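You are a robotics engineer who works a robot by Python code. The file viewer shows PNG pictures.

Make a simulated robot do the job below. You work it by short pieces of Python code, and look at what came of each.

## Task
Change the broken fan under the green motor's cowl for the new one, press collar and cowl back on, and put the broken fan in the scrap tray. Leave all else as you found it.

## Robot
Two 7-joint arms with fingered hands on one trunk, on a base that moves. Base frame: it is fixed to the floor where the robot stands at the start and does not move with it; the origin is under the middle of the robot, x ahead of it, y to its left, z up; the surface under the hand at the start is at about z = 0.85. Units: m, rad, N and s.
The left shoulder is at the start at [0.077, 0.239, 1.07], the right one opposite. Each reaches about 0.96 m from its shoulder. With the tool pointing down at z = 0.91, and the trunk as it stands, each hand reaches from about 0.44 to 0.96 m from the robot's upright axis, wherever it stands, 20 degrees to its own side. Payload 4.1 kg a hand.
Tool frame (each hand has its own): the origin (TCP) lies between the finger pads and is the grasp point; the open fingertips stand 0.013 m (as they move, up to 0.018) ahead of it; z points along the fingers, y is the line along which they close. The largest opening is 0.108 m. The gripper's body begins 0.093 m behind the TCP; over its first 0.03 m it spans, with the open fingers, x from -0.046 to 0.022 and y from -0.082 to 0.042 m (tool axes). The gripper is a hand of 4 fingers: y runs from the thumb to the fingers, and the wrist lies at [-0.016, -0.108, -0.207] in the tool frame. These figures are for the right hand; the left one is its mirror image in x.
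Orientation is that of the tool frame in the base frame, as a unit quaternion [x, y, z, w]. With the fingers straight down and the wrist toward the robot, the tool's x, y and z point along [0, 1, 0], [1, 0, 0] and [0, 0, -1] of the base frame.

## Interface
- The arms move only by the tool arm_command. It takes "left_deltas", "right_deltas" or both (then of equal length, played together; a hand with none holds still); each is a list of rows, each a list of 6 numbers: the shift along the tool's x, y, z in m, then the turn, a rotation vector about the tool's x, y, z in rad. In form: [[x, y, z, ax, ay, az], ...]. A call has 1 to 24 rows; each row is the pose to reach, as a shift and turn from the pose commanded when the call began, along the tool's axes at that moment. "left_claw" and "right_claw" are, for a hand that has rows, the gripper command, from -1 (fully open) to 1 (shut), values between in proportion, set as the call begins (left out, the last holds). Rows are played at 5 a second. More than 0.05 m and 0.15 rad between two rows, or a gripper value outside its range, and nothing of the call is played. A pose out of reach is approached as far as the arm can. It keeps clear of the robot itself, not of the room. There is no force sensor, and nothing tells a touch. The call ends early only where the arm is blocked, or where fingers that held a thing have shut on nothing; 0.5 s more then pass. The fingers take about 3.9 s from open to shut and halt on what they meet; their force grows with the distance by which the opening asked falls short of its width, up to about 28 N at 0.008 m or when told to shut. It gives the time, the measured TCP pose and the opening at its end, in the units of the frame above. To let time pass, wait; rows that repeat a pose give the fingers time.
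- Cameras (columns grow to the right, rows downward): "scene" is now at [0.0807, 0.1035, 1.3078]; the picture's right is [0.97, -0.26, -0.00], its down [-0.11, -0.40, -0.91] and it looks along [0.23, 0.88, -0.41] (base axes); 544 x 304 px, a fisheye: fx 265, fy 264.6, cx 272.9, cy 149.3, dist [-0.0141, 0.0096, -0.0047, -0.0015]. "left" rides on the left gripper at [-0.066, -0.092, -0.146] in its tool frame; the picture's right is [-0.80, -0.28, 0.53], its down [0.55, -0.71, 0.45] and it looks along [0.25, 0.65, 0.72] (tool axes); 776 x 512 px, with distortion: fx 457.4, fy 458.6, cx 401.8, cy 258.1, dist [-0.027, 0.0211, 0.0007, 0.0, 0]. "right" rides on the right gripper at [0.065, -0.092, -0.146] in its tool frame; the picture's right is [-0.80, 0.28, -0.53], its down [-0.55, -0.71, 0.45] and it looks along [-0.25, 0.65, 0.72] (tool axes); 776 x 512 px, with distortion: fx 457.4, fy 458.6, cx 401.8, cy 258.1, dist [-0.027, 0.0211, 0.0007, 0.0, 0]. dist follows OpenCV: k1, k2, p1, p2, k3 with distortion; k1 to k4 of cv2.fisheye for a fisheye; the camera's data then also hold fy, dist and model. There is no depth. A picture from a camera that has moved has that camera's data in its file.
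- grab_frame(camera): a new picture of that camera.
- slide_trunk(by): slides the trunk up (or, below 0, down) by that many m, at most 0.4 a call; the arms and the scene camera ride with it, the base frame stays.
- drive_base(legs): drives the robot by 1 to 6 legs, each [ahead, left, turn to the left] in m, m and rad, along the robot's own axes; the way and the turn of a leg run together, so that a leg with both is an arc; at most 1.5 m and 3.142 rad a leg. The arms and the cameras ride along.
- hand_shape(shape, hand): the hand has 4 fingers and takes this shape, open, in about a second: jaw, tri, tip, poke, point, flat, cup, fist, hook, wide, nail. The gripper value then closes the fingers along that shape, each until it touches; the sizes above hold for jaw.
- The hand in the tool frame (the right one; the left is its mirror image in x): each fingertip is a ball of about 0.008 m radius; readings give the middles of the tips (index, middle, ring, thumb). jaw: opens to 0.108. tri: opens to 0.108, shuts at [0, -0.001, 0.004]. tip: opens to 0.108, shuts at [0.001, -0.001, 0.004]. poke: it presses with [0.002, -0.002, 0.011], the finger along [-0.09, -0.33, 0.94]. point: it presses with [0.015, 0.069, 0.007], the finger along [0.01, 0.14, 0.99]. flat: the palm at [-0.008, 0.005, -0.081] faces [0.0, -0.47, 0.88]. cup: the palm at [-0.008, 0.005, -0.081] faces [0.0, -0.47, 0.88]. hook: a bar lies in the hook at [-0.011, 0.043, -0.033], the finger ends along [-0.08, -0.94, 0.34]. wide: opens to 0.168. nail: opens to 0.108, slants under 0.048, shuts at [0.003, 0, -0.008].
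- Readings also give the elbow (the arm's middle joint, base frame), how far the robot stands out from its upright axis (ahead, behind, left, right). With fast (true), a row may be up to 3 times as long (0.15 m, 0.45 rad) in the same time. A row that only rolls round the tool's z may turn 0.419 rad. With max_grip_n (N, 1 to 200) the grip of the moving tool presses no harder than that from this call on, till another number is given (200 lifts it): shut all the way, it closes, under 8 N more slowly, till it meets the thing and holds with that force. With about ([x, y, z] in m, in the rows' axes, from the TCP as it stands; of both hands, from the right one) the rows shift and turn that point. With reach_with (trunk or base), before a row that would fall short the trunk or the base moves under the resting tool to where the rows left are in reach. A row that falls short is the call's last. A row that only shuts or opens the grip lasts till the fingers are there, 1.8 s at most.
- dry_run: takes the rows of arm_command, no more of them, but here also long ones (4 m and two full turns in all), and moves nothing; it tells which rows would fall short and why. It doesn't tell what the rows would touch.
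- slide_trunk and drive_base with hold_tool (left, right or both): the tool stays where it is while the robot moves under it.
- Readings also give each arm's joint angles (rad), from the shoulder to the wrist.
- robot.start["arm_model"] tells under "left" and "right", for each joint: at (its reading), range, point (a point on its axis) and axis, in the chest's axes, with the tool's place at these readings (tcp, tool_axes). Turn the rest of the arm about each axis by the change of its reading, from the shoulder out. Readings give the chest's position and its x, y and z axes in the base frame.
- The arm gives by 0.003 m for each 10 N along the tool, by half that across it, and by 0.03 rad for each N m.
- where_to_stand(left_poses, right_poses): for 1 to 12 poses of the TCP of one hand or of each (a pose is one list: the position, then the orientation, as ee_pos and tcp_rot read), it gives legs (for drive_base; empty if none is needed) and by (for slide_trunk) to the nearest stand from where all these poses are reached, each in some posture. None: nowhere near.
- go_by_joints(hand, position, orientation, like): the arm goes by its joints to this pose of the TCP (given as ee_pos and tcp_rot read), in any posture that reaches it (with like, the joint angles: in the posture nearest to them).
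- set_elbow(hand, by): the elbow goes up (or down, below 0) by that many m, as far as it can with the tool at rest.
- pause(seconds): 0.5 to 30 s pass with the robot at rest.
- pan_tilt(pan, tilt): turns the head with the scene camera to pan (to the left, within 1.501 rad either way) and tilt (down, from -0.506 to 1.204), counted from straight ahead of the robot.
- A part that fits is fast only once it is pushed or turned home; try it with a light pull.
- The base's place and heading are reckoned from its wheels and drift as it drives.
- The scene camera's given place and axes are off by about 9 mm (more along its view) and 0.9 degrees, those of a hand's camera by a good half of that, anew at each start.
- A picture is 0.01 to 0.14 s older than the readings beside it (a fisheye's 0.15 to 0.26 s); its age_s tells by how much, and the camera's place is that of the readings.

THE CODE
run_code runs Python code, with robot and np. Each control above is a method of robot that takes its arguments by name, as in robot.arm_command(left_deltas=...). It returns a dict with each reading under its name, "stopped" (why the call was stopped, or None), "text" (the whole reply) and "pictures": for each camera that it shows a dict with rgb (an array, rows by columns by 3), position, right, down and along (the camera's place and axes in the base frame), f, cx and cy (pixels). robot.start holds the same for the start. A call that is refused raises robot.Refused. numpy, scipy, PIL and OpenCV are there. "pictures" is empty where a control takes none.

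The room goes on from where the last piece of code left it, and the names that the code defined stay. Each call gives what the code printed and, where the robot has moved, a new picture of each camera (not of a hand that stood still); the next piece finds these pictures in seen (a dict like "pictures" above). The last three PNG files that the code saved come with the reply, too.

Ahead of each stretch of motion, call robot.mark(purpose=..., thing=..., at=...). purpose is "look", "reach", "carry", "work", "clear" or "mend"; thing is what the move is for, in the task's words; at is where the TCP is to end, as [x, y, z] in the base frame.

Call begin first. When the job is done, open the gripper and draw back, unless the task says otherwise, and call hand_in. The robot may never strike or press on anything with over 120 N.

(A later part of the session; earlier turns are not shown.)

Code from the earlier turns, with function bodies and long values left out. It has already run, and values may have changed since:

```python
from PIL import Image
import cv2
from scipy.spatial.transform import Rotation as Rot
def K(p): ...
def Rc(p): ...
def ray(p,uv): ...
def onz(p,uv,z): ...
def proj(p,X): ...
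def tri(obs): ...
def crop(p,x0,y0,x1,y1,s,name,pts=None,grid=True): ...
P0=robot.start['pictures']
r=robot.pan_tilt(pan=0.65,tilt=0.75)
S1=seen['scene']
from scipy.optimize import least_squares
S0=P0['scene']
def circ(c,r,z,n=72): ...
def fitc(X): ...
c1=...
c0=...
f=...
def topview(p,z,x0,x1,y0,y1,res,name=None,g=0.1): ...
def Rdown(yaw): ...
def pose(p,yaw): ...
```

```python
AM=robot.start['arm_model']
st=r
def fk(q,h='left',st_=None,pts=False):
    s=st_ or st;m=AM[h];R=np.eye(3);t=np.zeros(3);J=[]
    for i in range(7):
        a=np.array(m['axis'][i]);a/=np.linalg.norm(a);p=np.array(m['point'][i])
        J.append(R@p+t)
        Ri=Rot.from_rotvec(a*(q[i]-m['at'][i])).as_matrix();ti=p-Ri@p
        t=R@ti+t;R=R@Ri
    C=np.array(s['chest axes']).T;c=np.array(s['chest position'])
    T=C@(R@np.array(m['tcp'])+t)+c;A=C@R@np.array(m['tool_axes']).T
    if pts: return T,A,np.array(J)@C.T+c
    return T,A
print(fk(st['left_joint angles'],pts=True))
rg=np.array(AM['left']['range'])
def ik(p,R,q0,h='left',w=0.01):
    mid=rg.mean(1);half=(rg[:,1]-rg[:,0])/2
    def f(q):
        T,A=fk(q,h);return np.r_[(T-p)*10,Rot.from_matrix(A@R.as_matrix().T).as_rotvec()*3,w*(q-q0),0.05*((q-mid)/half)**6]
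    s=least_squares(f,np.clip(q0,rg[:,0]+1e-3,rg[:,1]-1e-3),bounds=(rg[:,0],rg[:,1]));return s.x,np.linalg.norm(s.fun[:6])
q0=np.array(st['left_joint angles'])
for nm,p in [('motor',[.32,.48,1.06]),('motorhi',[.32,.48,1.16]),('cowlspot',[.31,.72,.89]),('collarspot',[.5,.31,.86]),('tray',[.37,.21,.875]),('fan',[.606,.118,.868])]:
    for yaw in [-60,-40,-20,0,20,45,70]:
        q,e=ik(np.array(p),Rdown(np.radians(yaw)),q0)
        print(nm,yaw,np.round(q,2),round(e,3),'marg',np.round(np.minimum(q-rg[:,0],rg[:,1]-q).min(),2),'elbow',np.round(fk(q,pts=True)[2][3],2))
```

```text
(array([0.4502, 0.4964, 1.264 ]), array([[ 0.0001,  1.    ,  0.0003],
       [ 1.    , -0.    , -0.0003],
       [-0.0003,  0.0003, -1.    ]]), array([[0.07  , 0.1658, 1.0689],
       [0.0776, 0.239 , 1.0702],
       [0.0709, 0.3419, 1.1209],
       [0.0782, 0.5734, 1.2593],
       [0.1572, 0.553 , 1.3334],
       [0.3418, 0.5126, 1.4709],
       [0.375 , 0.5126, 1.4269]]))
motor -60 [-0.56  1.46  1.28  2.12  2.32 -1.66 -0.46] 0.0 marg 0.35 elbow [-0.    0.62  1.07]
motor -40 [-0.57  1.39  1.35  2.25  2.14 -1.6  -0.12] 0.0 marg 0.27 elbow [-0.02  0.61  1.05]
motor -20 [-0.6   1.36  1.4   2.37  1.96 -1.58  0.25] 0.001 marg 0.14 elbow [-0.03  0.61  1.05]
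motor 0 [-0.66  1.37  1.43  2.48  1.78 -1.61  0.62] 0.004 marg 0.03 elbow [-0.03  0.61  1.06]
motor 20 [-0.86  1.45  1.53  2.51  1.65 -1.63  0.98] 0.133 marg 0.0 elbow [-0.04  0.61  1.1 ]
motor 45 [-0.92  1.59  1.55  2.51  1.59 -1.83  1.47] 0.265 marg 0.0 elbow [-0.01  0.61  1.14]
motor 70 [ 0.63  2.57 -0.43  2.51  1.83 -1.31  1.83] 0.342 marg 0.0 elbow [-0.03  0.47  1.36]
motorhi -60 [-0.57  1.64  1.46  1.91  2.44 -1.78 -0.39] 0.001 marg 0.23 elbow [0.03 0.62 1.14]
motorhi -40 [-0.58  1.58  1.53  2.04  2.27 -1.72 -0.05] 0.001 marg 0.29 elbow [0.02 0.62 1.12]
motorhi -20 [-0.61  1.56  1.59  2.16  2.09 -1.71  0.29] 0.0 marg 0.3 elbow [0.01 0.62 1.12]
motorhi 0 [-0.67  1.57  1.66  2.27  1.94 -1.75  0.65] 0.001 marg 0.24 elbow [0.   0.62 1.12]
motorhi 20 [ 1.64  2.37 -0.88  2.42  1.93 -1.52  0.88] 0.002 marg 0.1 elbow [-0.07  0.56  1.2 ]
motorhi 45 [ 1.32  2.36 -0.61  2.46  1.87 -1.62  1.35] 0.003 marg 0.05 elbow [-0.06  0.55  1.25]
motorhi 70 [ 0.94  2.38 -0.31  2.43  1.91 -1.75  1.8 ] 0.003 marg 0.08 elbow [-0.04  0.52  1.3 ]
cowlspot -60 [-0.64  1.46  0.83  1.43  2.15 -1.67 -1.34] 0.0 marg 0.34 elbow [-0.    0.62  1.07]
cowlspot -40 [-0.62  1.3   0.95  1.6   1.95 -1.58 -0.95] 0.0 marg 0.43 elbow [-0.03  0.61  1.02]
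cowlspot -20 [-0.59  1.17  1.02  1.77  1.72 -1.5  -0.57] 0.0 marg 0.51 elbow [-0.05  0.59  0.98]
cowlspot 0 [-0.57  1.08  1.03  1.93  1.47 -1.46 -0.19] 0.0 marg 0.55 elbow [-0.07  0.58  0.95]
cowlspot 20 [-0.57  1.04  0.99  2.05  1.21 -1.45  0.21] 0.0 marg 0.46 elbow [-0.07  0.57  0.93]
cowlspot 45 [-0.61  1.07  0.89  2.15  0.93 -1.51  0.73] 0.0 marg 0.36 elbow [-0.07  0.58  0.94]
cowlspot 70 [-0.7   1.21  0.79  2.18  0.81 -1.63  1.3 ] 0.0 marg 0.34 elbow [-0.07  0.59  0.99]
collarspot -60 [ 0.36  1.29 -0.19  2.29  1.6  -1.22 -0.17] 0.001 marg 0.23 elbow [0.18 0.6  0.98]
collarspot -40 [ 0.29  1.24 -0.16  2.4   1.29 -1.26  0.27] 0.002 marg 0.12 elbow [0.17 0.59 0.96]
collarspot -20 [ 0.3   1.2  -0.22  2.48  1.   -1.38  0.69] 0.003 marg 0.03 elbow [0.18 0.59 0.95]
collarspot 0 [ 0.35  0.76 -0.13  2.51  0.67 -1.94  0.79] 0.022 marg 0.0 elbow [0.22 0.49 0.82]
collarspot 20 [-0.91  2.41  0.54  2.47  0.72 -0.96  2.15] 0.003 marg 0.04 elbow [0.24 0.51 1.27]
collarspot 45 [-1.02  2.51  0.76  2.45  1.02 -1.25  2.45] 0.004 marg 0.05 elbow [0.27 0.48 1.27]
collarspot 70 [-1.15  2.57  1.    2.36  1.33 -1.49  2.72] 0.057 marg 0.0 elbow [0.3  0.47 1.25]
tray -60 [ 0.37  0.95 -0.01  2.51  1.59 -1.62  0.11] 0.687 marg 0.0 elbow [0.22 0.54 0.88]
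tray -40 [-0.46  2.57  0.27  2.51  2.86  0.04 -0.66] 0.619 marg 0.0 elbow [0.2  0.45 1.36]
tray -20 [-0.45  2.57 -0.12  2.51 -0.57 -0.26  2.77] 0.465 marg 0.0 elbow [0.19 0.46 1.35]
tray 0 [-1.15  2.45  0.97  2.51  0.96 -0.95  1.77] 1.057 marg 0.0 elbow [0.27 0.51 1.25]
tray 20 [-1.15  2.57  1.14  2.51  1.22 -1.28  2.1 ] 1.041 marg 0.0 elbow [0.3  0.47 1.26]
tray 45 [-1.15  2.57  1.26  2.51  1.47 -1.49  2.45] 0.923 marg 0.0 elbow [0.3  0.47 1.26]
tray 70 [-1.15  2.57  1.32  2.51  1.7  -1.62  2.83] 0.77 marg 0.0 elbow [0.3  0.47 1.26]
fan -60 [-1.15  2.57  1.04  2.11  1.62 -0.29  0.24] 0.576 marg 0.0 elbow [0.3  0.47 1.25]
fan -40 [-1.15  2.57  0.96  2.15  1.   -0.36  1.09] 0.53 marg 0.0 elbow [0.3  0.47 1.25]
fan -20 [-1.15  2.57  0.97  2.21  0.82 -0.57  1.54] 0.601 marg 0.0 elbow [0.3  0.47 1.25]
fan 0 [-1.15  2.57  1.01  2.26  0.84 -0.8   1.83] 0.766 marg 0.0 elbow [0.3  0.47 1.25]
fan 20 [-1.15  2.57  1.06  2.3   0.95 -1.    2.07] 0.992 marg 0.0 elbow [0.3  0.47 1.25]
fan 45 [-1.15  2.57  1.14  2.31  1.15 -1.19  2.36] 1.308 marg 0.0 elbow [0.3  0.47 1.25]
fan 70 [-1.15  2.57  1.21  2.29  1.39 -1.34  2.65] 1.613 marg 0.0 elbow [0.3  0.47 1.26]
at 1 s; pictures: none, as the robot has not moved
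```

```python
import time
def _rod(a,t):
    x,y,z=a;c=np.cos(t);s=np.sin(t);C=1-c
    return np.array([[c+x*x*C,x*y*C-z*s,x*z*C+y*s],[y*x*C+z*s,c+y*y*C,y*z*C-x*s],[z*x*C-y*s,z*y*C+x*s,c+z*z*C]])
AMn={h:dict(a=np.array(AM[h]['axis'])/np.linalg.norm(AM[h]['axis'],axis=1)[:,None],p=np.array(AM[h]['point']),at=np.array(AM[h]['at']),tcp=np.array(AM[h]['tcp']),A=np.array(AM[h]['tool_axes']).T) for h in AM}
def fkc(q,h):
    m=AMn[h];R=np.eye(3);t=np.zeros(3);P=[];Ax=[]
    for i in range(7):
        P.append(R@m['p'][i]+t);Ax.append(R@m['a'][i]);Ri=_rod(m['a'][i],q[i]-m['at'][i]);t=R@(m['p'][i]-Ri@m['p'][i])+t;R=R@Ri
    return R@m['tcp']+t,R@m['A'],np.array(P),np.array(Ax)
mid=rg.mean(1);half=(rg[:,1]-rg[:,0])/2
def ikc(p,A,q,h,n=40):
    q=q.copy()
    for k in range(n):
        T,B,P,Ax=fkc(q,h);e=np.r_[p-T,0.3*cv2.Rodrigues(A@B.T)[0].ravel()]
        J=np.r_[np.cross(Ax,T-P).T,0.3*Ax.T];Ji=J.T@np.linalg.inv(J@J.T+1e-4*np.eye(6))
        g=-0.3*((q-mid)/half)**7 if k<n-5 else np.zeros(7)
        d=Ji@e+(np.eye(7)-Ji@J)@g;d*=min(1,0.3/(np.abs(d).max()+1e-9));q=np.clip(q+d,rg[:,0],rg[:,1])
    return q,np.linalg.norm(e)
def marg(q): return np.minimum(q-rg[:,0],rg[:,1]-q).min()
def scan(h,p,b,yaws,y0,qs):
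    Rb=_rod([0,0,1],b[2]);c=np.array([b[0]+.006,b[1],1.0686+b[3]]);pc=Rb.T@(np.array(p)-c);out={}
    T,B,_,_=fkc(qs,h);q=qs.copy()
    for s in np.linspace(0,1,8)[1:]: q,e=ikc(T+(pc-T)*s,Rdown((np.radians(y0)-b[2])*s).as_matrix(),q,h,12)
    for seq in ([y for y in yaws if y>=y0],[y for y in yaws[::-1] if y<y0]):
        qq=q.copy()
        for y in seq:
            qq,e=ikc(pc,Rb.T@Rdown(np.radians(y)).as_matrix(),qq,h,20);out[y]=round(float(marg(qq)),2) if e<2e-3 else -1
    return [out[y] for y in yaws]
qL=np.array(st['left_joint angles']);qR=np.array(st['right_joint angles'])
yaws=list(range(-100,161,20));print(yaws)
for b in [(-.15,.28,0,0),(-.2,.28,0,0),(-.2,.28,0,.12),(-.15,.28,0,.2),(-.17,.22,.17,.12)]:
    print(b)
    print(' L motor',scan('left',[.32,.48,1.07],b,yaws,-20,qL))
    print(' L spot ',scan('left',[.31,.72,.89],b,yaws,0,qL))
    print(' R motor',scan('right',[.32,.48,1.11],b,yaws,40,qR))
    print(' R tray ',scan('right',[.36,.2,.875],b,yaws,40,qR))
    print(' R fan  ',scan('right',[.606,.118,.868],b,yaws,20,qR))
print(onz(P0['right'],np.array([[492,452],[545,397],[545,452]])/7+[135,378]-.5,0.875))
```

```text
[-100, -80, -60, -40, -20, 0, 20, 40, 60, 80, 100, 120, 140, 160]
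(-0.15, 0.28, 0, 0)
 L motor [0.16, 0.26, 0.3, 0.16, 0.08, 0.04, 0.06, 0.01, -1, -1, -1, -1, -1, -1]
 L spot  [0.44, 0.52, 0.4, 0.27, 0.15, 0.06, 0.01, 0.0, 0.03, 0.11, 0.12, 0.01, -1, -1]
 R motor [-1, 0.02, 0.19, 0.32, 0.44, 0.56, 0.69, 0.76, 0.34, -1, -1, -1, -1, -1]
 R tray  [0.39, 0.43, 0.48, 0.52, 0.41, 0.34, 0.33, 0.39, 0.04, -1, -1, -1, -1, -1]
 R fan   [0.22, 0.38, 0.52, 0.68, 0.87, 0.82, 0.27, -1, -1, -1, -1, -1, -1, -1]
(-0.2, 0.28, 0, 0)
 L motor [0.09, 0.17, 0.22, 0.22, 0.2, 0.15, 0.06, -1, -1, -1, -1, -1, -1, -1]
 L spot  [0.4, 0.57, 0.52, 0.38, 0.26, 0.18, 0.11, 0.09, 0.1, 0.16, 0.2, -1, -1, -1]
 R motor [-1, -1, 0.16, 0.32, 0.45, 0.58, 0.71, 0.62, 0.2, -1, -1, -1, -1, -1]
 R tray  [0.35, 0.41, 0.47, 0.52, 0.55, 0.49, 0.49, 0.55, -1, -1, -1, -1, -1, -1]
 R fan   [-1, 0.37, 0.55, 0.73, 0.92, 0.63, 0.07, -1, -1, -1, -1, -1, -1, -1]
(-0.2, 0.28, 0, 0.12)
 L motor [0.05, 0.12, 0.15, 0.15, 0.1, 0.07, 0.0, -1, -1, -1, -1, -1, -1, -1]
 L spot  [0.53, 0.68, 0.55, 0.4, 0.31, 0.24, 0.2, 0.19, 0.2, 0.2, 0.14, -1, -1, -1]
 R motor [-1, 0.14, 0.3, 0.43, 0.55, 0.67, 0.77, 0.81, 0.31, -1, -1, -1, -1, -1]
 R tray  [0.4, 0.45, 0.5, 0.54, 0.6, 0.52, 0.53, 0.6, -1, -1, -1, -1, -1, -1]
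 R fan   [-1, 0.15, 0.63, 0.84, 0.85, 0.72, 0.07, -1, -1, -1, -1, -1, -1, -1]
(-0.15, 0.28, 0, 0.2)
 L motor [0.0, 0.05, 0.07, 0.1, 0.0, -1, -1, -1, -1, -1, -1, -1, -1, -1]
 L spot  [0.7, 0.61, 0.49, 0.37, 0.31, 0.25, 0.22, 0.21, 0.2, 0.09, 0.1, -1, -1, -1]
 R motor [0.16, 0.27, 0.34, 0.42, 0.51, 0.6, 0.69, 0.78, 0.61, -1, -1, -1, -1, -1]
 R tray  [0.45, 0.47, 0.5, 0.52, 0.51, 0.33, 0.31, 0.45, 0.59, 0.21, 0.11, 0.05, 0.0, -1]
 R fan   [-1, 0.54, 0.7, 0.8, 0.74, 0.8, 0.34, -1, -1, -1, -1, -1, -1, -1]
(-0.17, 0.22, 0.17, 0.12)
 L motor [-1, 0.04, 0.09, 0.09, 0.09, 0.05, -1, -1, -1, -1, -1, -1, -1, -1]
 L spot  [0.45, 0.63, 0.69, 0.54, 0.42, 0.35, 0.3, 0.29, 0.3, 0.24, 0.23, 0.01, -1, -1]
 R motor [-1, 0.1, 0.26, 0.39, 0.5, 0.62, 0.76, 0.88, 0.54, 0.02, -1, -1, -1, -1]
 R tray  [0.42, 0.45, 0.48, 0.5, 0.48, 0.39, 0.36, 0.4, 0.51, -1, -1, -1, -1, -1]
 R fan   [0.29, 0.44, 0.57, 0.73, 0.8, 0.83, 0.54, -1, -1, -1, -1, -1, -1, -1]
[[0.6024 0.1244 0.875 ]
 [0.6117 0.1218 0.875 ]
 [0.6054 0.1179 0.875 ]]
at 1 s; pictures: none, as the robot has not moved
```

```python
rng=np.random.default_rng(0)
def allik(h,p,yaw,b,N=25):
    Rb=_rod([0,0,1],b[2]);c=np.array([b[0]+.006,b[1],1.0686+b[3]]);pc=Rb.T@(np.array(p)-c);A=Rb.T@Rdown(np.radians(yaw)).as_matrix();S=[]
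    for k in range(N):
        q,e=ikc(pc,A,mid+half*rng.uniform(-.8,.8,7),h,50)
        if e<1e-3:S.append((marg(q),q,Rb@fkc(q,h)[2][3]+c))
    S.sort(key=lambda s:-s[0]);O=[]
    for s in S:
        if all(np.abs(s[1]-o[1]).max()>1.2 for o in O):O.append(s)
    return O
b=(-.2,.28,0,.1)
for h,p,ys in [('right',[.606,.118,.868],[-60,0,30,60,90]),('right',[.32,.48,1.11],[-60,0,45,90,120]),('left',[.32,.48,1.07],[-45,0,45])]:
    for y in ys:
        print(h,p,y)
        for m,q,el in allik(h,p,y,b)[:4]:print('    ',round(m,2),np.round(q,2),np.round(el,2))
```

```text
right [0.606, 0.118, 0.868] -60
     0.65 [ 1.59  0.41 -1.82  0.69 -1.77  1.33 -1.41] [0.28 0.03 1.19]
     0.52 [ 1.47  0.47 -1.66  1.13  1.12 -1.49  2.11] [ 0.27 -0.    1.16]
     0.34 [ 1.06 -0.05 -0.12  0.79 -0.43 -1.67  1.36] [0.22 0.13 1.  ]
     0.22 [ 1.06 -0.19  0.53  1.09  2.19  1.6  -2.28] [0.21 0.16 0.99]
right [0.606, 0.118, 0.868] 0
     1.04 [ 1.33  0.75 -1.52  1.44  0.88 -0.94  1.27] [ 0.24 -0.11  1.15]
     0.56 [ 0.85  0.16 -0.23  1.28  0.14 -1.43  0.42] [0.19 0.03 0.94]
     0.0 [ 1.68 -0.4   2.16  1.44  2.23  0.86  2.08] [0.2  0.27 1.14]
right [0.606, 0.118, 0.868] 30
     0.97 [ 1.39  0.8  -1.6   1.38  1.31 -0.61  0.53] [ 0.24 -0.12  1.17]
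     0.64 [ 0.88  0.29 -0.26  1.26  0.59 -1.36 -0.07] [ 0.2  -0.01  0.96]
     0.24 [ 0.92  0.38 -0.1   1.   -2.46  1.28  2.77] [ 0.21 -0.05  0.99]
     0.12 [ 1.59 -0.29  2.07  1.32  2.33  1.2   1.62] [0.23 0.22 1.13]
right [0.606, 0.118, 0.868] 60
     1.05 [ 1.23  0.67 -1.11  1.08  1.69 -0.96 -0.54] [ 0.24 -0.1   1.11]
     0.65 [ 1.36  0.67 -1.67  0.69 -0.65  0.85  2.01] [ 0.25 -0.08  1.14]
     0.57 [ 1.08  0.46 -0.39  0.6  -1.88  1.25  2.11] [ 0.24 -0.05  1.05]
     0.4 [ 1.12  0.01  0.51  0.89  0.28 -1.61 -1.02] [0.24 0.09 1.02]
right [0.606, 0.118, 0.868] 90
right [0.32, 0.48, 1.11] -60
     0.38 [ 2.43 -0.   -1.8   1.31  2.17 -1.63  2.54] [0.12 0.26 1.42]
     0.29 [ 2.36 -0.01 -1.92  0.93 -1.03  1.72 -0.96] [0.15 0.26 1.39]
right [0.32, 0.48, 1.11] 0
     0.7 [ 2.22  0.3  -1.61  1.43 -1.54  1.3  -1.54] [0.19 0.15 1.41]
     0.63 [ 2.16  0.33 -1.56  1.85  1.45 -1.37  2.  ] [0.21 0.13 1.4 ]
right [0.32, 0.48, 1.11] 45
     0.66 [ 1.93  0.45 -1.35  1.52 -1.63  1.07 -2.34] [0.25 0.06 1.34]
     0.59 [ 1.66  0.38 -1.12  1.92  1.16 -1.39  1.13] [0.28 0.06 1.24]
     0.15 [ 2.71  0.24 -2.42  1.9   0.99  0.08  2.06] [0.06 0.19 1.52]
right [0.32, 0.48, 1.11] 90
     0.77 [ 1.63  0.41 -1.03  1.74  1.63 -1.16  0.12] [0.28 0.04 1.23]
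     0.62 [ 2.12  0.48 -1.89  1.45 -0.41  0.65  2.39] [0.22 0.07 1.39]
     0.23 [ 2.6   0.17 -2.34  1.39 -2.51 -0.72 -1.26] [0.1  0.21 1.48]
     0.16 [ 1.43  0.18 -0.65  1.31 -1.74  1.51  2.84] [0.27 0.1  1.14]
right [0.32, 0.48, 1.11] 120
     0.78 [ 1.99  0.38 -1.78  1.19 -0.33  1.06  1.85] [0.24 0.09 1.34]
     0.7 [ 1.69  0.33 -1.01  1.46  2.02 -1.3  -0.59] [0.27 0.08 1.25]
     0.24 [ 2.48  0.11 -2.33  1.13 -2.58 -1.13 -1.61] [0.13 0.22 1.45]
left [0.32, 0.48, 1.07] -45
     0.17 [-0.74  2.39  0.82  2.3   1.72 -0.45  0.46] [0.02 0.78 1.41]
     0.14 [ 2.33 -0.26  2.29  2.02 -1.35 -1.64 -1.96] [0.15 0.27 1.36]
     0.11 [ 0.87  1.22 -0.45  2.41  1.44 -1.36  0.52] [0.09 0.84 1.14]
     0.1 [ 2.36 -0.29  2.4   2.41  1.83  1.66  0.81] [0.14 0.25 1.35]
left [0.32, 0.48, 1.07] 0
     0.33 [ 2.04  1.36 -1.8   2.18 -1.78  1.09 -1.82] [0.09 0.78 1.38]
     0.08 [-0.88  2.44  1.    2.43  1.16 -0.97  1.68] [0.04 0.77 1.39]
     0.06 [-0.8   2.5   0.98  2.05 -1.63  0.88 -1.89] [0.05 0.75 1.42]
left [0.32, 0.48, 1.07] 45
     0.44 [ 2.09  1.1  -1.83  2.08 -1.67  1.53 -1.04] [0.15 0.71 1.41]
     0.04 [ 2.05  1.14 -1.82  2.48  1.42 -1.58  2.46] [0.14 0.72 1.39]
at 1 s; pictures: none, as the robot has not moved
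```

```python
qR2=np.array([1.5,0.6,-1.3,1.7,1.0,-1.2,1.3])
print(yaws)
for b in [(-.2,.22,0,0),(-.17,.2,0,0),(-.17,.2,0,.08),(-.2,.18,0,0.0)]:
    print(b)
    print(' L motor',scan('left',[.32,.48,1.06],b,yaws,-20,qL))
    print(' L spot ',scan('left',[.31,.72,.89],b,yaws,0,qL))
    for q in (qR,qR2):
        print(' R motor',scan('right',[.32,.48,1.13],b,yaws,40,q))
        print(' R tray ',scan('right',[.36,.2,.875],b,yaws,40,q))
        print(' R fan  ',scan('right',[.606,.118,.868],b,yaws,20,q))
print(onz(S0,[[60,292],[178,272]],0))
```

```text
[-100, -80, -60, -40, -20, 0, 20, 40, 60, 80, 100, 120, 140, 160]
(-0.2, 0.22, 0, 0)
 L motor [0.14, 0.25, 0.31, 0.32, 0.22, 0.17, 0.17, 0.09, -1, -1, -1, -1, -1, -1]
 L spot  [0.33, 0.48, 0.68, 0.53, 0.4, 0.3, 0.23, 0.19, 0.2, 0.21, 0.17, 0.1, -1, -1]
 R motor [-1, -1, -1, 0.21, 0.39, 0.54, 0.67, 0.57, 0.15, -1, -1, -1, -1, -1]
 R tray  [0.33, 0.4, 0.47, 0.53, 0.61, 0.58, 0.56, 0.61, 0.02, -1, -1, -1, -1, -1]
 R fan   [-1, -1, 0.52, 0.7, 0.89, 0.71, 0.18, -1, -1, -1, -1, -1, -1, -1]
 R motor [-1, -1, 0.02, 0.27, 0.42, 0.53, 0.64, 0.74, 0.76, 0.72, 0.64, 0.48, 0.21, -1]
 R tray  [0.06, 0.11, 0.16, 0.38, 0.28, 0.23, 0.22, 0.25, 0.32, 0.42, 0.58, 0.74, 0.51, 0.36]
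 R fan   [-1, 0.31, 0.41, 0.51, 0.66, 0.86, 1.04, 1.12, 0.99, 0.71, -1, -1, -1, -1]
(-0.17, 0.2, 0, 0)
 L motor [0.14, 0.26, 0.4, 0.26, 0.14, 0.09, 0.08, 0.12, 0.06, -1, -1, -1, -1, -1]
 L spot  [0.33, 0.48, 0.65, 0.52, 0.38, 0.27, 0.21, 0.17, 0.15, 0.19, 0.14, 0.11, -1, -1]
 R motor [-1, -1, -1, 0.19, 0.37, 0.52, 0.63, 0.64, 0.23, -1, -1, -1, -1, -1]
 R tray  [0.35, 0.41, 0.48, 0.53, 0.59, 0.53, 0.5, 0.54, 0.19, -1, -1, -1, -1, -1]
 R fan   [-1, 0.32, 0.49, 0.66, 0.85, 0.85, 0.34, -1, -1, -1, -1, -1, -1, -1]
 R motor [-1, -1, -1, 0.24, 0.4, 0.52, 0.63, 0.71, 0.72, 0.69, 0.61, 0.51, 0.28, -1]
 R tray  [0.04, 0.11, 0.1, 0.29, 0.24, 0.18, 0.16, 0.19, 0.24, 0.34, 0.48, 0.64, 0.57, 0.41]
 R fan   [-1, 0.34, 0.41, 0.48, 0.61, 0.81, 0.94, 1.01, 1.06, 0.81, 0.5, -1, -1, -1]
(-0.17, 0.2, 0, 0.08)
 L motor [0.16, 0.29, 0.32, 0.15, 0.05, 0.0, -1, 0.03, 0.03, -1, -1, -1, -1, -1]
 L spot  [0.4, 0.55, 0.66, 0.52, 0.39, 0.3, 0.24, 0.21, 0.2, 0.23, 0.19, 0.06, -1, -1]
 R motor [-1, -1, 0.08, 0.29, 0.41, 0.52, 0.61, 0.67, 0.32, -1, -1, -1, -1, -1]
 R tray  [0.39, 0.44, 0.49, 0.54, 0.59, 0.54, 0.51, 0.55, 0.37, -1, -1, -1, -1, -1]
 R fan   [-1, 0.34, 0.56, 0.73, 0.86, 0.88, 0.39, -1, -1, -1, -1, -1, -1, -1]
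 R motor [-1, -1, 0.16, 0.32, 0.45, 0.55, 0.63, 0.68, 0.71, 0.7, 0.63, 0.53, 0.42, 0.13]
 R tray  [0.0, -1, 0.0, 0.25, 0.29, 0.24, 0.23, 0.25, 0.3, 0.37, 0.5, 0.66, 0.67, 0.48]
 R fan   [-1, 0.33, 0.38, 0.47, 0.64, 0.86, 0.99, 1.06, 1.09, 0.9, 0.52, -1, -1, -1]
(-0.2, 0.18, 0, 0.0)
 L motor [0.13, 0.24, 0.36, 0.38, 0.25, 0.19, 0.17, 0.16, 0.06, -1, -1, -1, -1, -1]
 L spot  [0.28, 0.43, 0.61, 0.65, 0.5, 0.39, 0.32, 0.28, 0.27, 0.26, 0.17, 0.18, -1, -1]
 R motor [-1, -1, -1, -1, 0.33, 0.47, 0.56, 0.53, 0.12, -1, -1, -1, -1, -1]
 R tray  [0.31, 0.39, 0.46, 0.53, 0.61, 0.65, 0.62, 0.66, 0.1, -1, -1, -1, -1, -1]
 R fan   [-1, -1, 0.45, 0.68, 0.87, 0.75, 0.24, -1, -1, -1, -1, -1, -1, -1]
 R motor [-1, -1, -1, 0.18, 0.38, 0.51, 0.59, 0.64, 0.65, 0.61, 0.53, 0.4, -1, -1]
 R tray  [0.06, 0.14, 0.18, 0.37, 0.36, 0.3, 0.28, 0.3, 0.36, 0.46, 0.61, 0.77, 0.52, 0.37]
 R fan   [-1, -1, 0.4, 0.5, 0.64, 0.84, 1.02, 1.07, 1.0, 0.74, -1, -1, -1, -1]
[[-1.0979  1.0786  0.    ]
 [-0.2406  1.2395  0.    ]]
at 1 s; pictures: none, as the robot has not moved
```

```python
robot.mark(purpose="reach",thing="green motor's cowl",at=[0.253,0.72,1.261])
st=robot.drive_base(legs=[[-0.2,0.22,0]]);print(st['stopped'])
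st=robot.pan_tilt(pan=0.42,tilt=0.5);print(st['text'])
```

```text
None
time_s: 5.0
left_ee_pos: [0.2584, 0.715, 1.2605]
left_tcp_rot: [0.708, 0.706, -0.002, 0.001]
left_finger_gap: 0.1076
left_shape: jaw
left_fingertips: [[-0.0093, 0.0607, 0.0046], [0.0094, 0.0612, 0.0038], [0.0281, 0.0623, 0.0004], [0.0071, -0.0607, 0.0015]]
left_joint angles: [0.354, 2.039, 0.41, 1.77, 1.974, -1.566, 0.454]
left_elbow: [-0.1163, 0.7916, 1.2583]
right_ee_pos: [0.3857, 0.3278, 1.2357]
right_tcp_rot: [0.708, 0.706, -0.001, 0.0]
right_finger_gap: 0.1079
right_shape: jaw
right_fingertips: [[0.0084, 0.0606, 0.0043], [-0.0104, 0.0618, 0.0042], [-0.0278, 0.0624, -0.0004], [-0.0078, -0.0603, 0.0024]]
right_joint angles: [2.161, 0.494, -1.127, 1.096, -1.686, 1.73, -2.08]
right_elbow: [0.1971, 0.0097, 1.3286]
trunk travel left (down, up): [-0.575, 0.365]
robot x, y, heading: [-0.1988, 0.2164, -0.008]
stands out: [0.666, 0.289, 0.657, 0.3]
chest position: [-0.1937, 0.218, 1.0687]
chest axes: [[1.0, -0.0038, -0.0031], [0.0038, 1.0, -0.0024], [0.0031, 0.0024, 1.0]]
head pan, tilt: [0.422, 0.499]
at 5 s; pictures: scene, right, left
```

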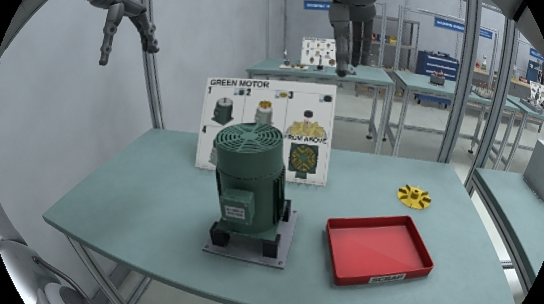

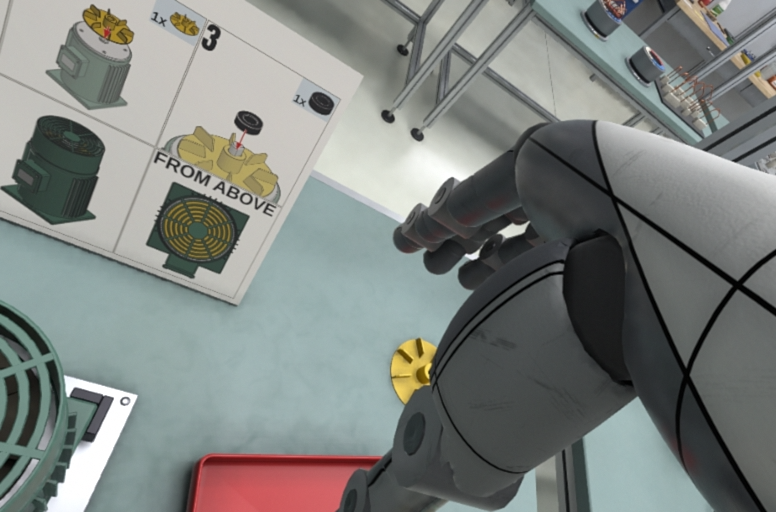

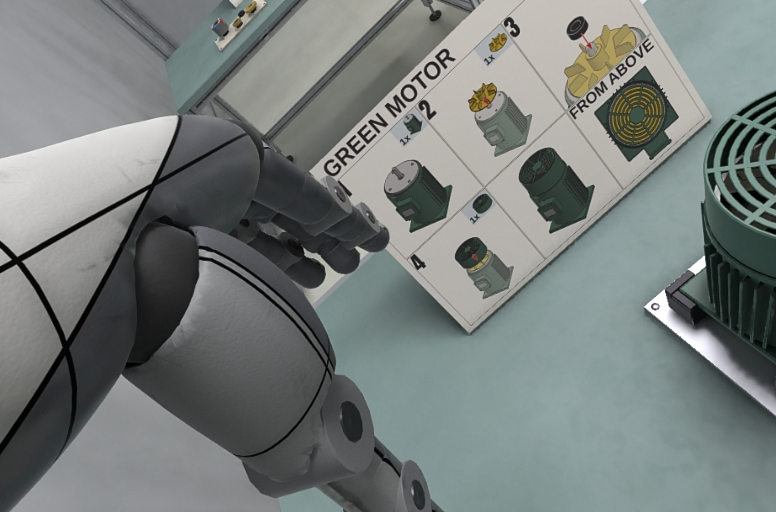

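```python
V2=dict(seen);ST2=st
crop(V2['left'],360,60,620,320,4,'a.png')
crop(V2['scene'],190,110,310,280,6,'b.png')
A=np.concatenate([V2['left']['rgb'][70:370,626:776],V2['right']['rgb'][212:512,0:150]],1)
crop(A,0,0,300,300,4,'c.png')
```

```text
at 5 s; pictures: a.png, b.png, c.png
```

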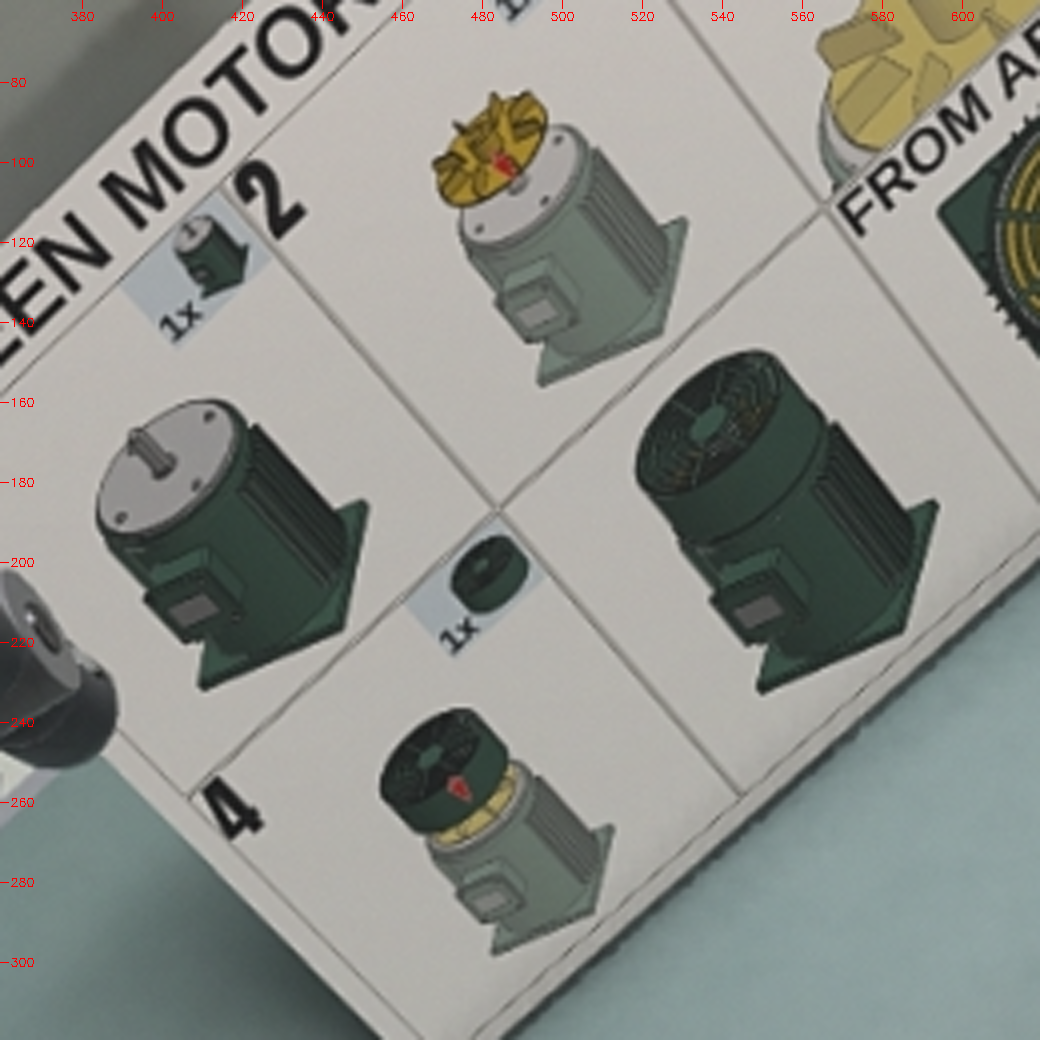

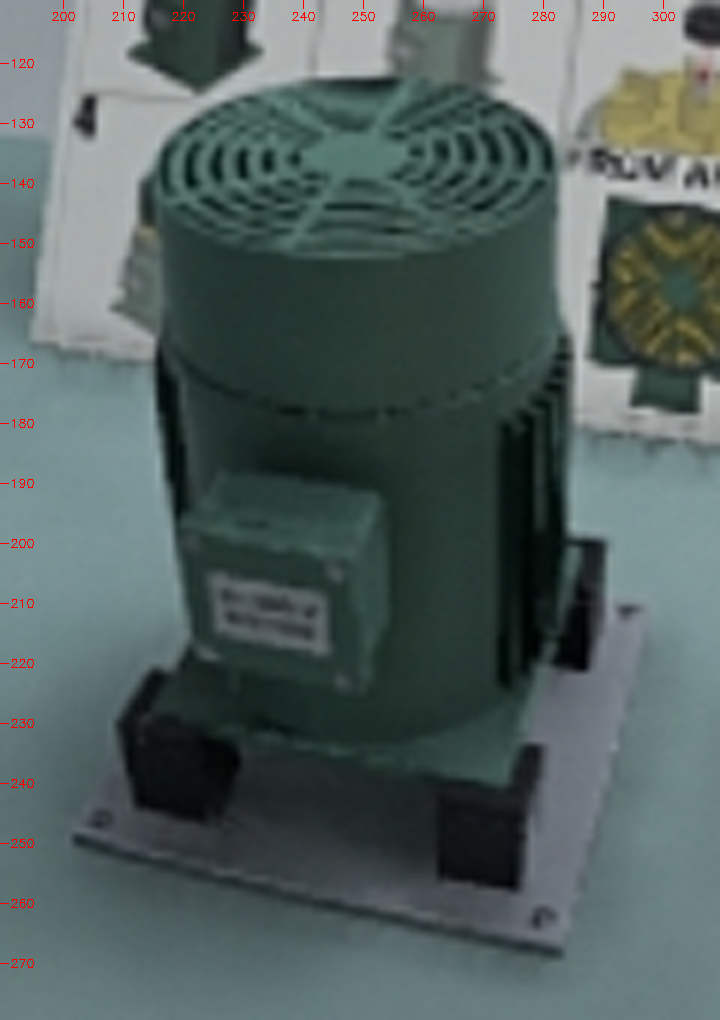

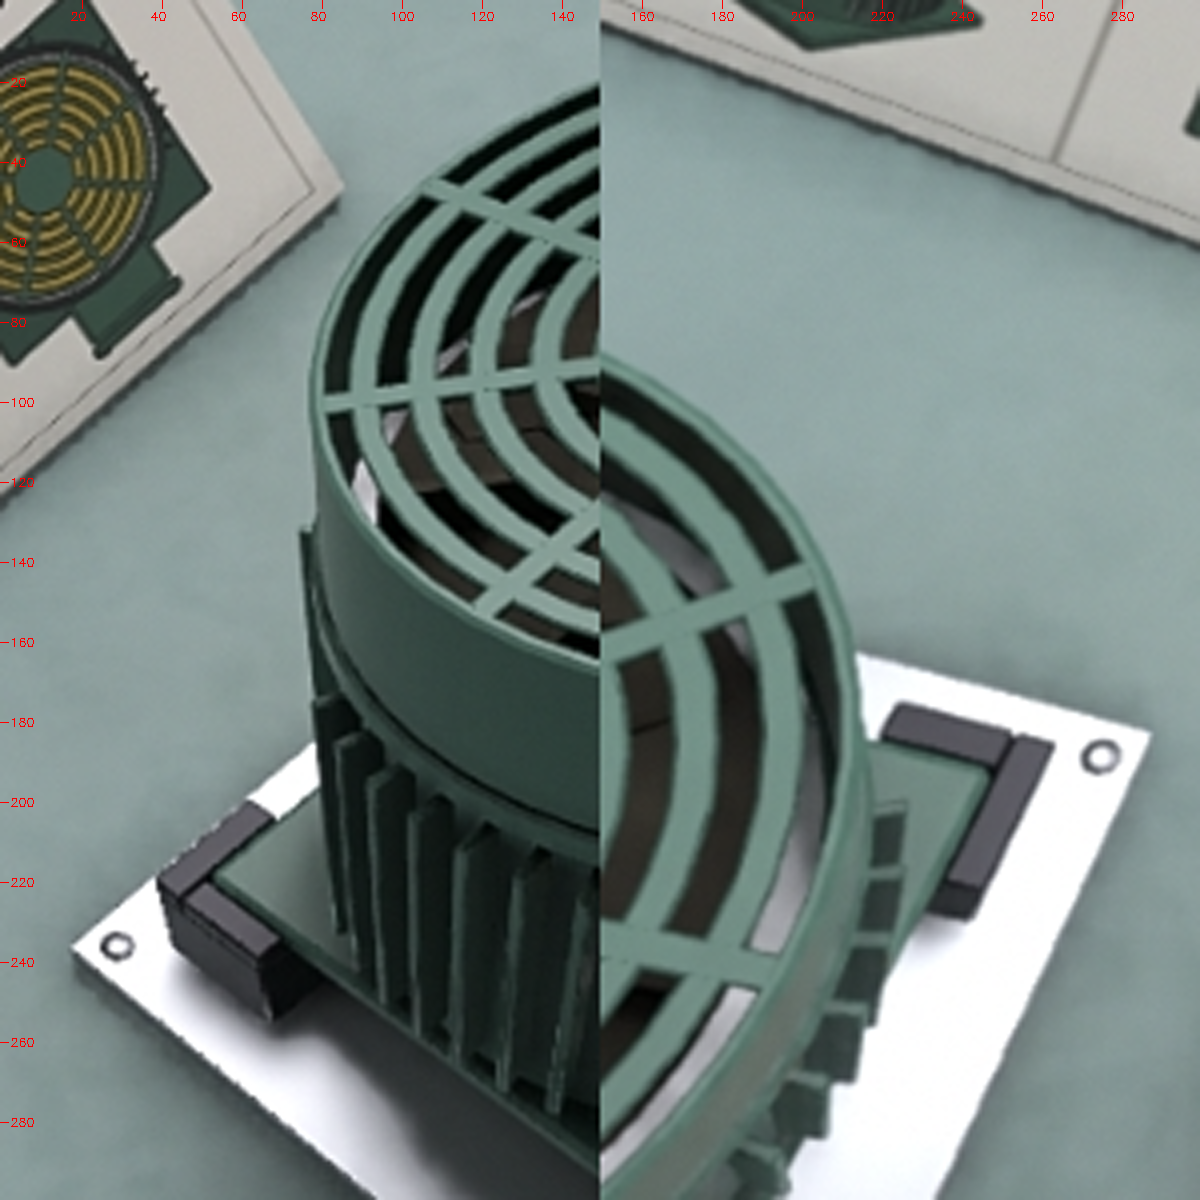

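```python
cs=np.array([[158,175],[190,120],[270,85],[350,77],[450,88],[530,125],[557,170],[520,225],[440,253],[350,260],[260,250],[185,218]])/6+[190,110]-.5
cl=np.array([[598,81],[500,125],[410,190],[345,270],[313,350],[313,420],[350,515],[420,590],[500,635],[598,667]])/4+[626,70]-.5
cr=(np.array([[602,350],[700,408],[790,500],[845,620],[856,740],[835,870],[785,990],[700,1100],[615,1180]])-[600,0])/4+[0,212]-.5
def fitring(obs,x0):
    def f(x): return np.concatenate([np.linalg.norm(onz(p,u,x[2])[:,:2]-x[:2],axis=1)-x[3] for p,u in obs])
    s=least_squares(f,x0);return s.x,np.std(s.fun)
print(fitring([(V2['scene'],cs),(V2['left'],cl),(V2['right'],cr)],[.32,.48,1.09,.062]))
print(fitring([(V2['left'],cl),(V2['right'],cr)],[.32,.48,1.09,.062]))
for z in [1.075,1.085,1.095]:
    print(z,[ (np.round(a[0],4),round(a[1],4)) for a in (fitc(onz(V2['scene'],cs,z)),fitc(onz(V2['left'],cl,z)),fitc(onz(V2['right'],cr,z)))])
print('plate',onz(V2['left'],[[643.3,306.3]],.853),onz(V2['right'],[[137.5,394.7]],.853),onz(V2['scene'],[[201.5,248.5],[283,267.5],[297,210.5]],.853))
print('card',tri([(V2['left'],[711.5,118]),(V2['right'],[237,305]),(V2['scene'],[326,186])]))
print('cardtop',tri([(V2['right'],[363,75]),(V2['scene'],[336.5,85])]))
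print('card L',onz(V2['left'],[[470,333]],.85))
print('tray',onz(V2['scene'],[[328,219],[409,216],[434,268],[334,280]],.88),'fan',onz(V2['scene'],[[414,197]],.853))
topview(V2['scene'],0.85,-0.1,1.0,-0.2,1.2,0.0014,'a.png');
```

```text
(array([0.3181, 0.4768, 1.0941, 0.059 ]), np.float64(0.004633387773066679))
(array([0.3072, 0.4815, 1.1144, 0.0613]), np.float64(0.0007256043293257195))
1.075 [(array([0.3538, 0.4916]), np.float64(0.0667)), (array([0.3286, 0.4615]), np.float64(0.067)), (array([0.3099, 0.4917]), np.float64(0.0679))]
1.085 [(array([0.3358, 0.4814]), np.float64(0.0637)), (array([0.3237, 0.4672]), np.float64(0.065)), (array([0.3094, 0.4885]), np.float64(0.0657))]
1.095 [(array([0.3178, 0.4711]), np.float64(0.0608)), (array([0.3188, 0.4728]), np.float64(0.063)), (array([0.3089, 0.4853]), np.float64(0.0635))]
plate [[0.3888 0.5846 0.853 ]] [[0.4178 0.4152 0.853 ]] [[0.2188 0.55   0.853 ]
 [0.2495 0.3714 0.853 ]
 [0.4261 0.406  0.853 ]]
card (array([0.5598, 0.3729, 0.8496]), [array([-0.6,  2. ]), array([7.9, 2.3]), array([-2.6, -0.5])])
cardtop (array([0.7439, 0.405 , 1.094 ]), [array([5.8, 1.5]), array([-2. ,  0.5])])
card L [[0.4791 0.7864 0.85  ]]
tray [[0.3963 0.321  0.88  ]
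 [0.4728 0.1278 0.88  ]
 [0.3209 0.0652 0.88  ]
 [0.2378 0.2658 0.88  ]] fan [[0.5969 0.1032 0.853 ]]
at 5 s; pictures: a.png
```

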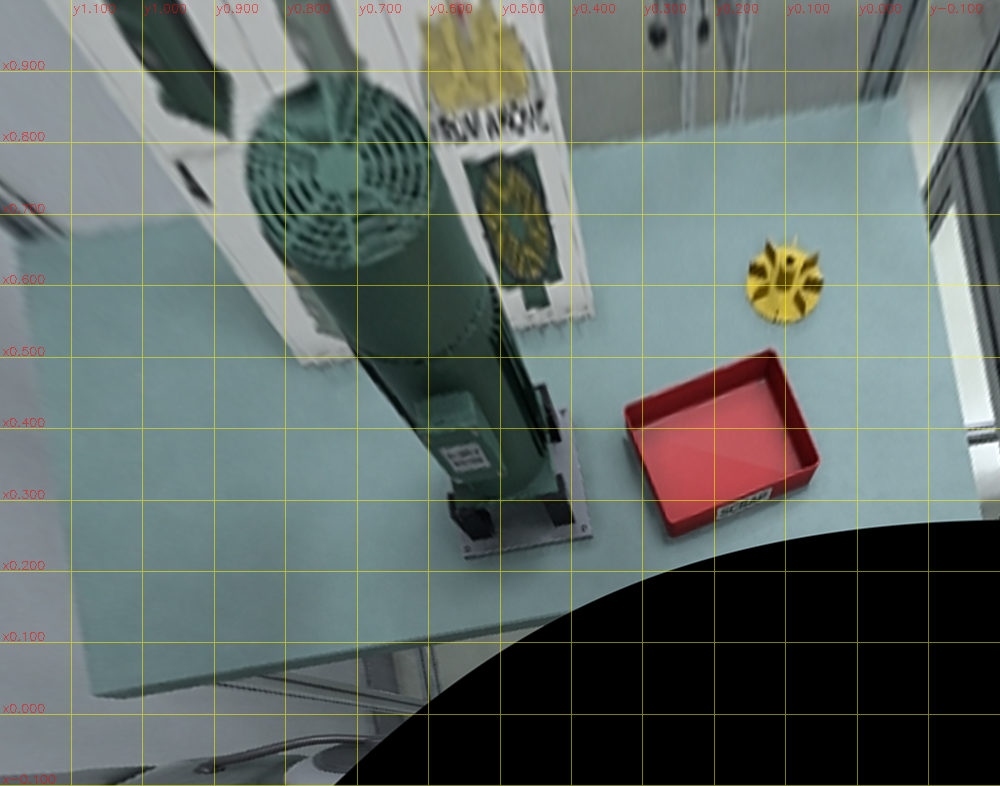

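```python
def TP(s,h): return np.array(s[h+'_ee_pos']),Rot.from_quat(s[h+'_tcp_rot'])
def tipsW(s,h):
    p,R=TP(s,h);return p+R.apply(np.array(s[h+'_fingertips']))
def sph(p,X,r=0.008,n=40):
    d=X-p['position'];L=np.linalg.norm(d);d/=L;a=np.cross(d,[0,0,1.]);a/=np.linalg.norm(a);b=np.cross(d,a);t=np.linspace(0,2*np.pi,n,endpoint=False)
    return proj(p,X+r*(np.outer(np.cos(t),a)+np.outer(np.sin(t),b)))
crop(V2['left'],270,170,410,310,6,'a.png',np.concatenate([sph(V2['left'],X) for X in tipsW(st,'left')]))
crop(V2['right'],380,170,520,310,6,'b.png',np.concatenate([sph(V2['right'],X) for X in tipsW(st,'right')]))
crop(V2['scene'],80,0,400,90,4,'c.png',np.concatenate([proj(V2['scene'],tipsW(st,h)) for h in ('left','right')]))
for h in ('left','right'):
    p,R=TP(st,h);print(R.inv().apply(V2[h]['position']-p),R.inv().as_matrix()@Rc(V2[h]))
```

```text
[-0.0665 -0.0927 -0.147 ] [[-0.7975  0.5498  0.2487]
 [-0.2842 -0.7058  0.6489]
 [ 0.5323  0.4468  0.719 ]]
[ 0.0655 -0.0915 -0.1452] [[-0.7976 -0.549  -0.25  ]
 [ 0.2826 -0.7062  0.6491]
 [-0.533   0.447   0.7183]]
at 5 s; pictures: a.png, b.png, c.png
```

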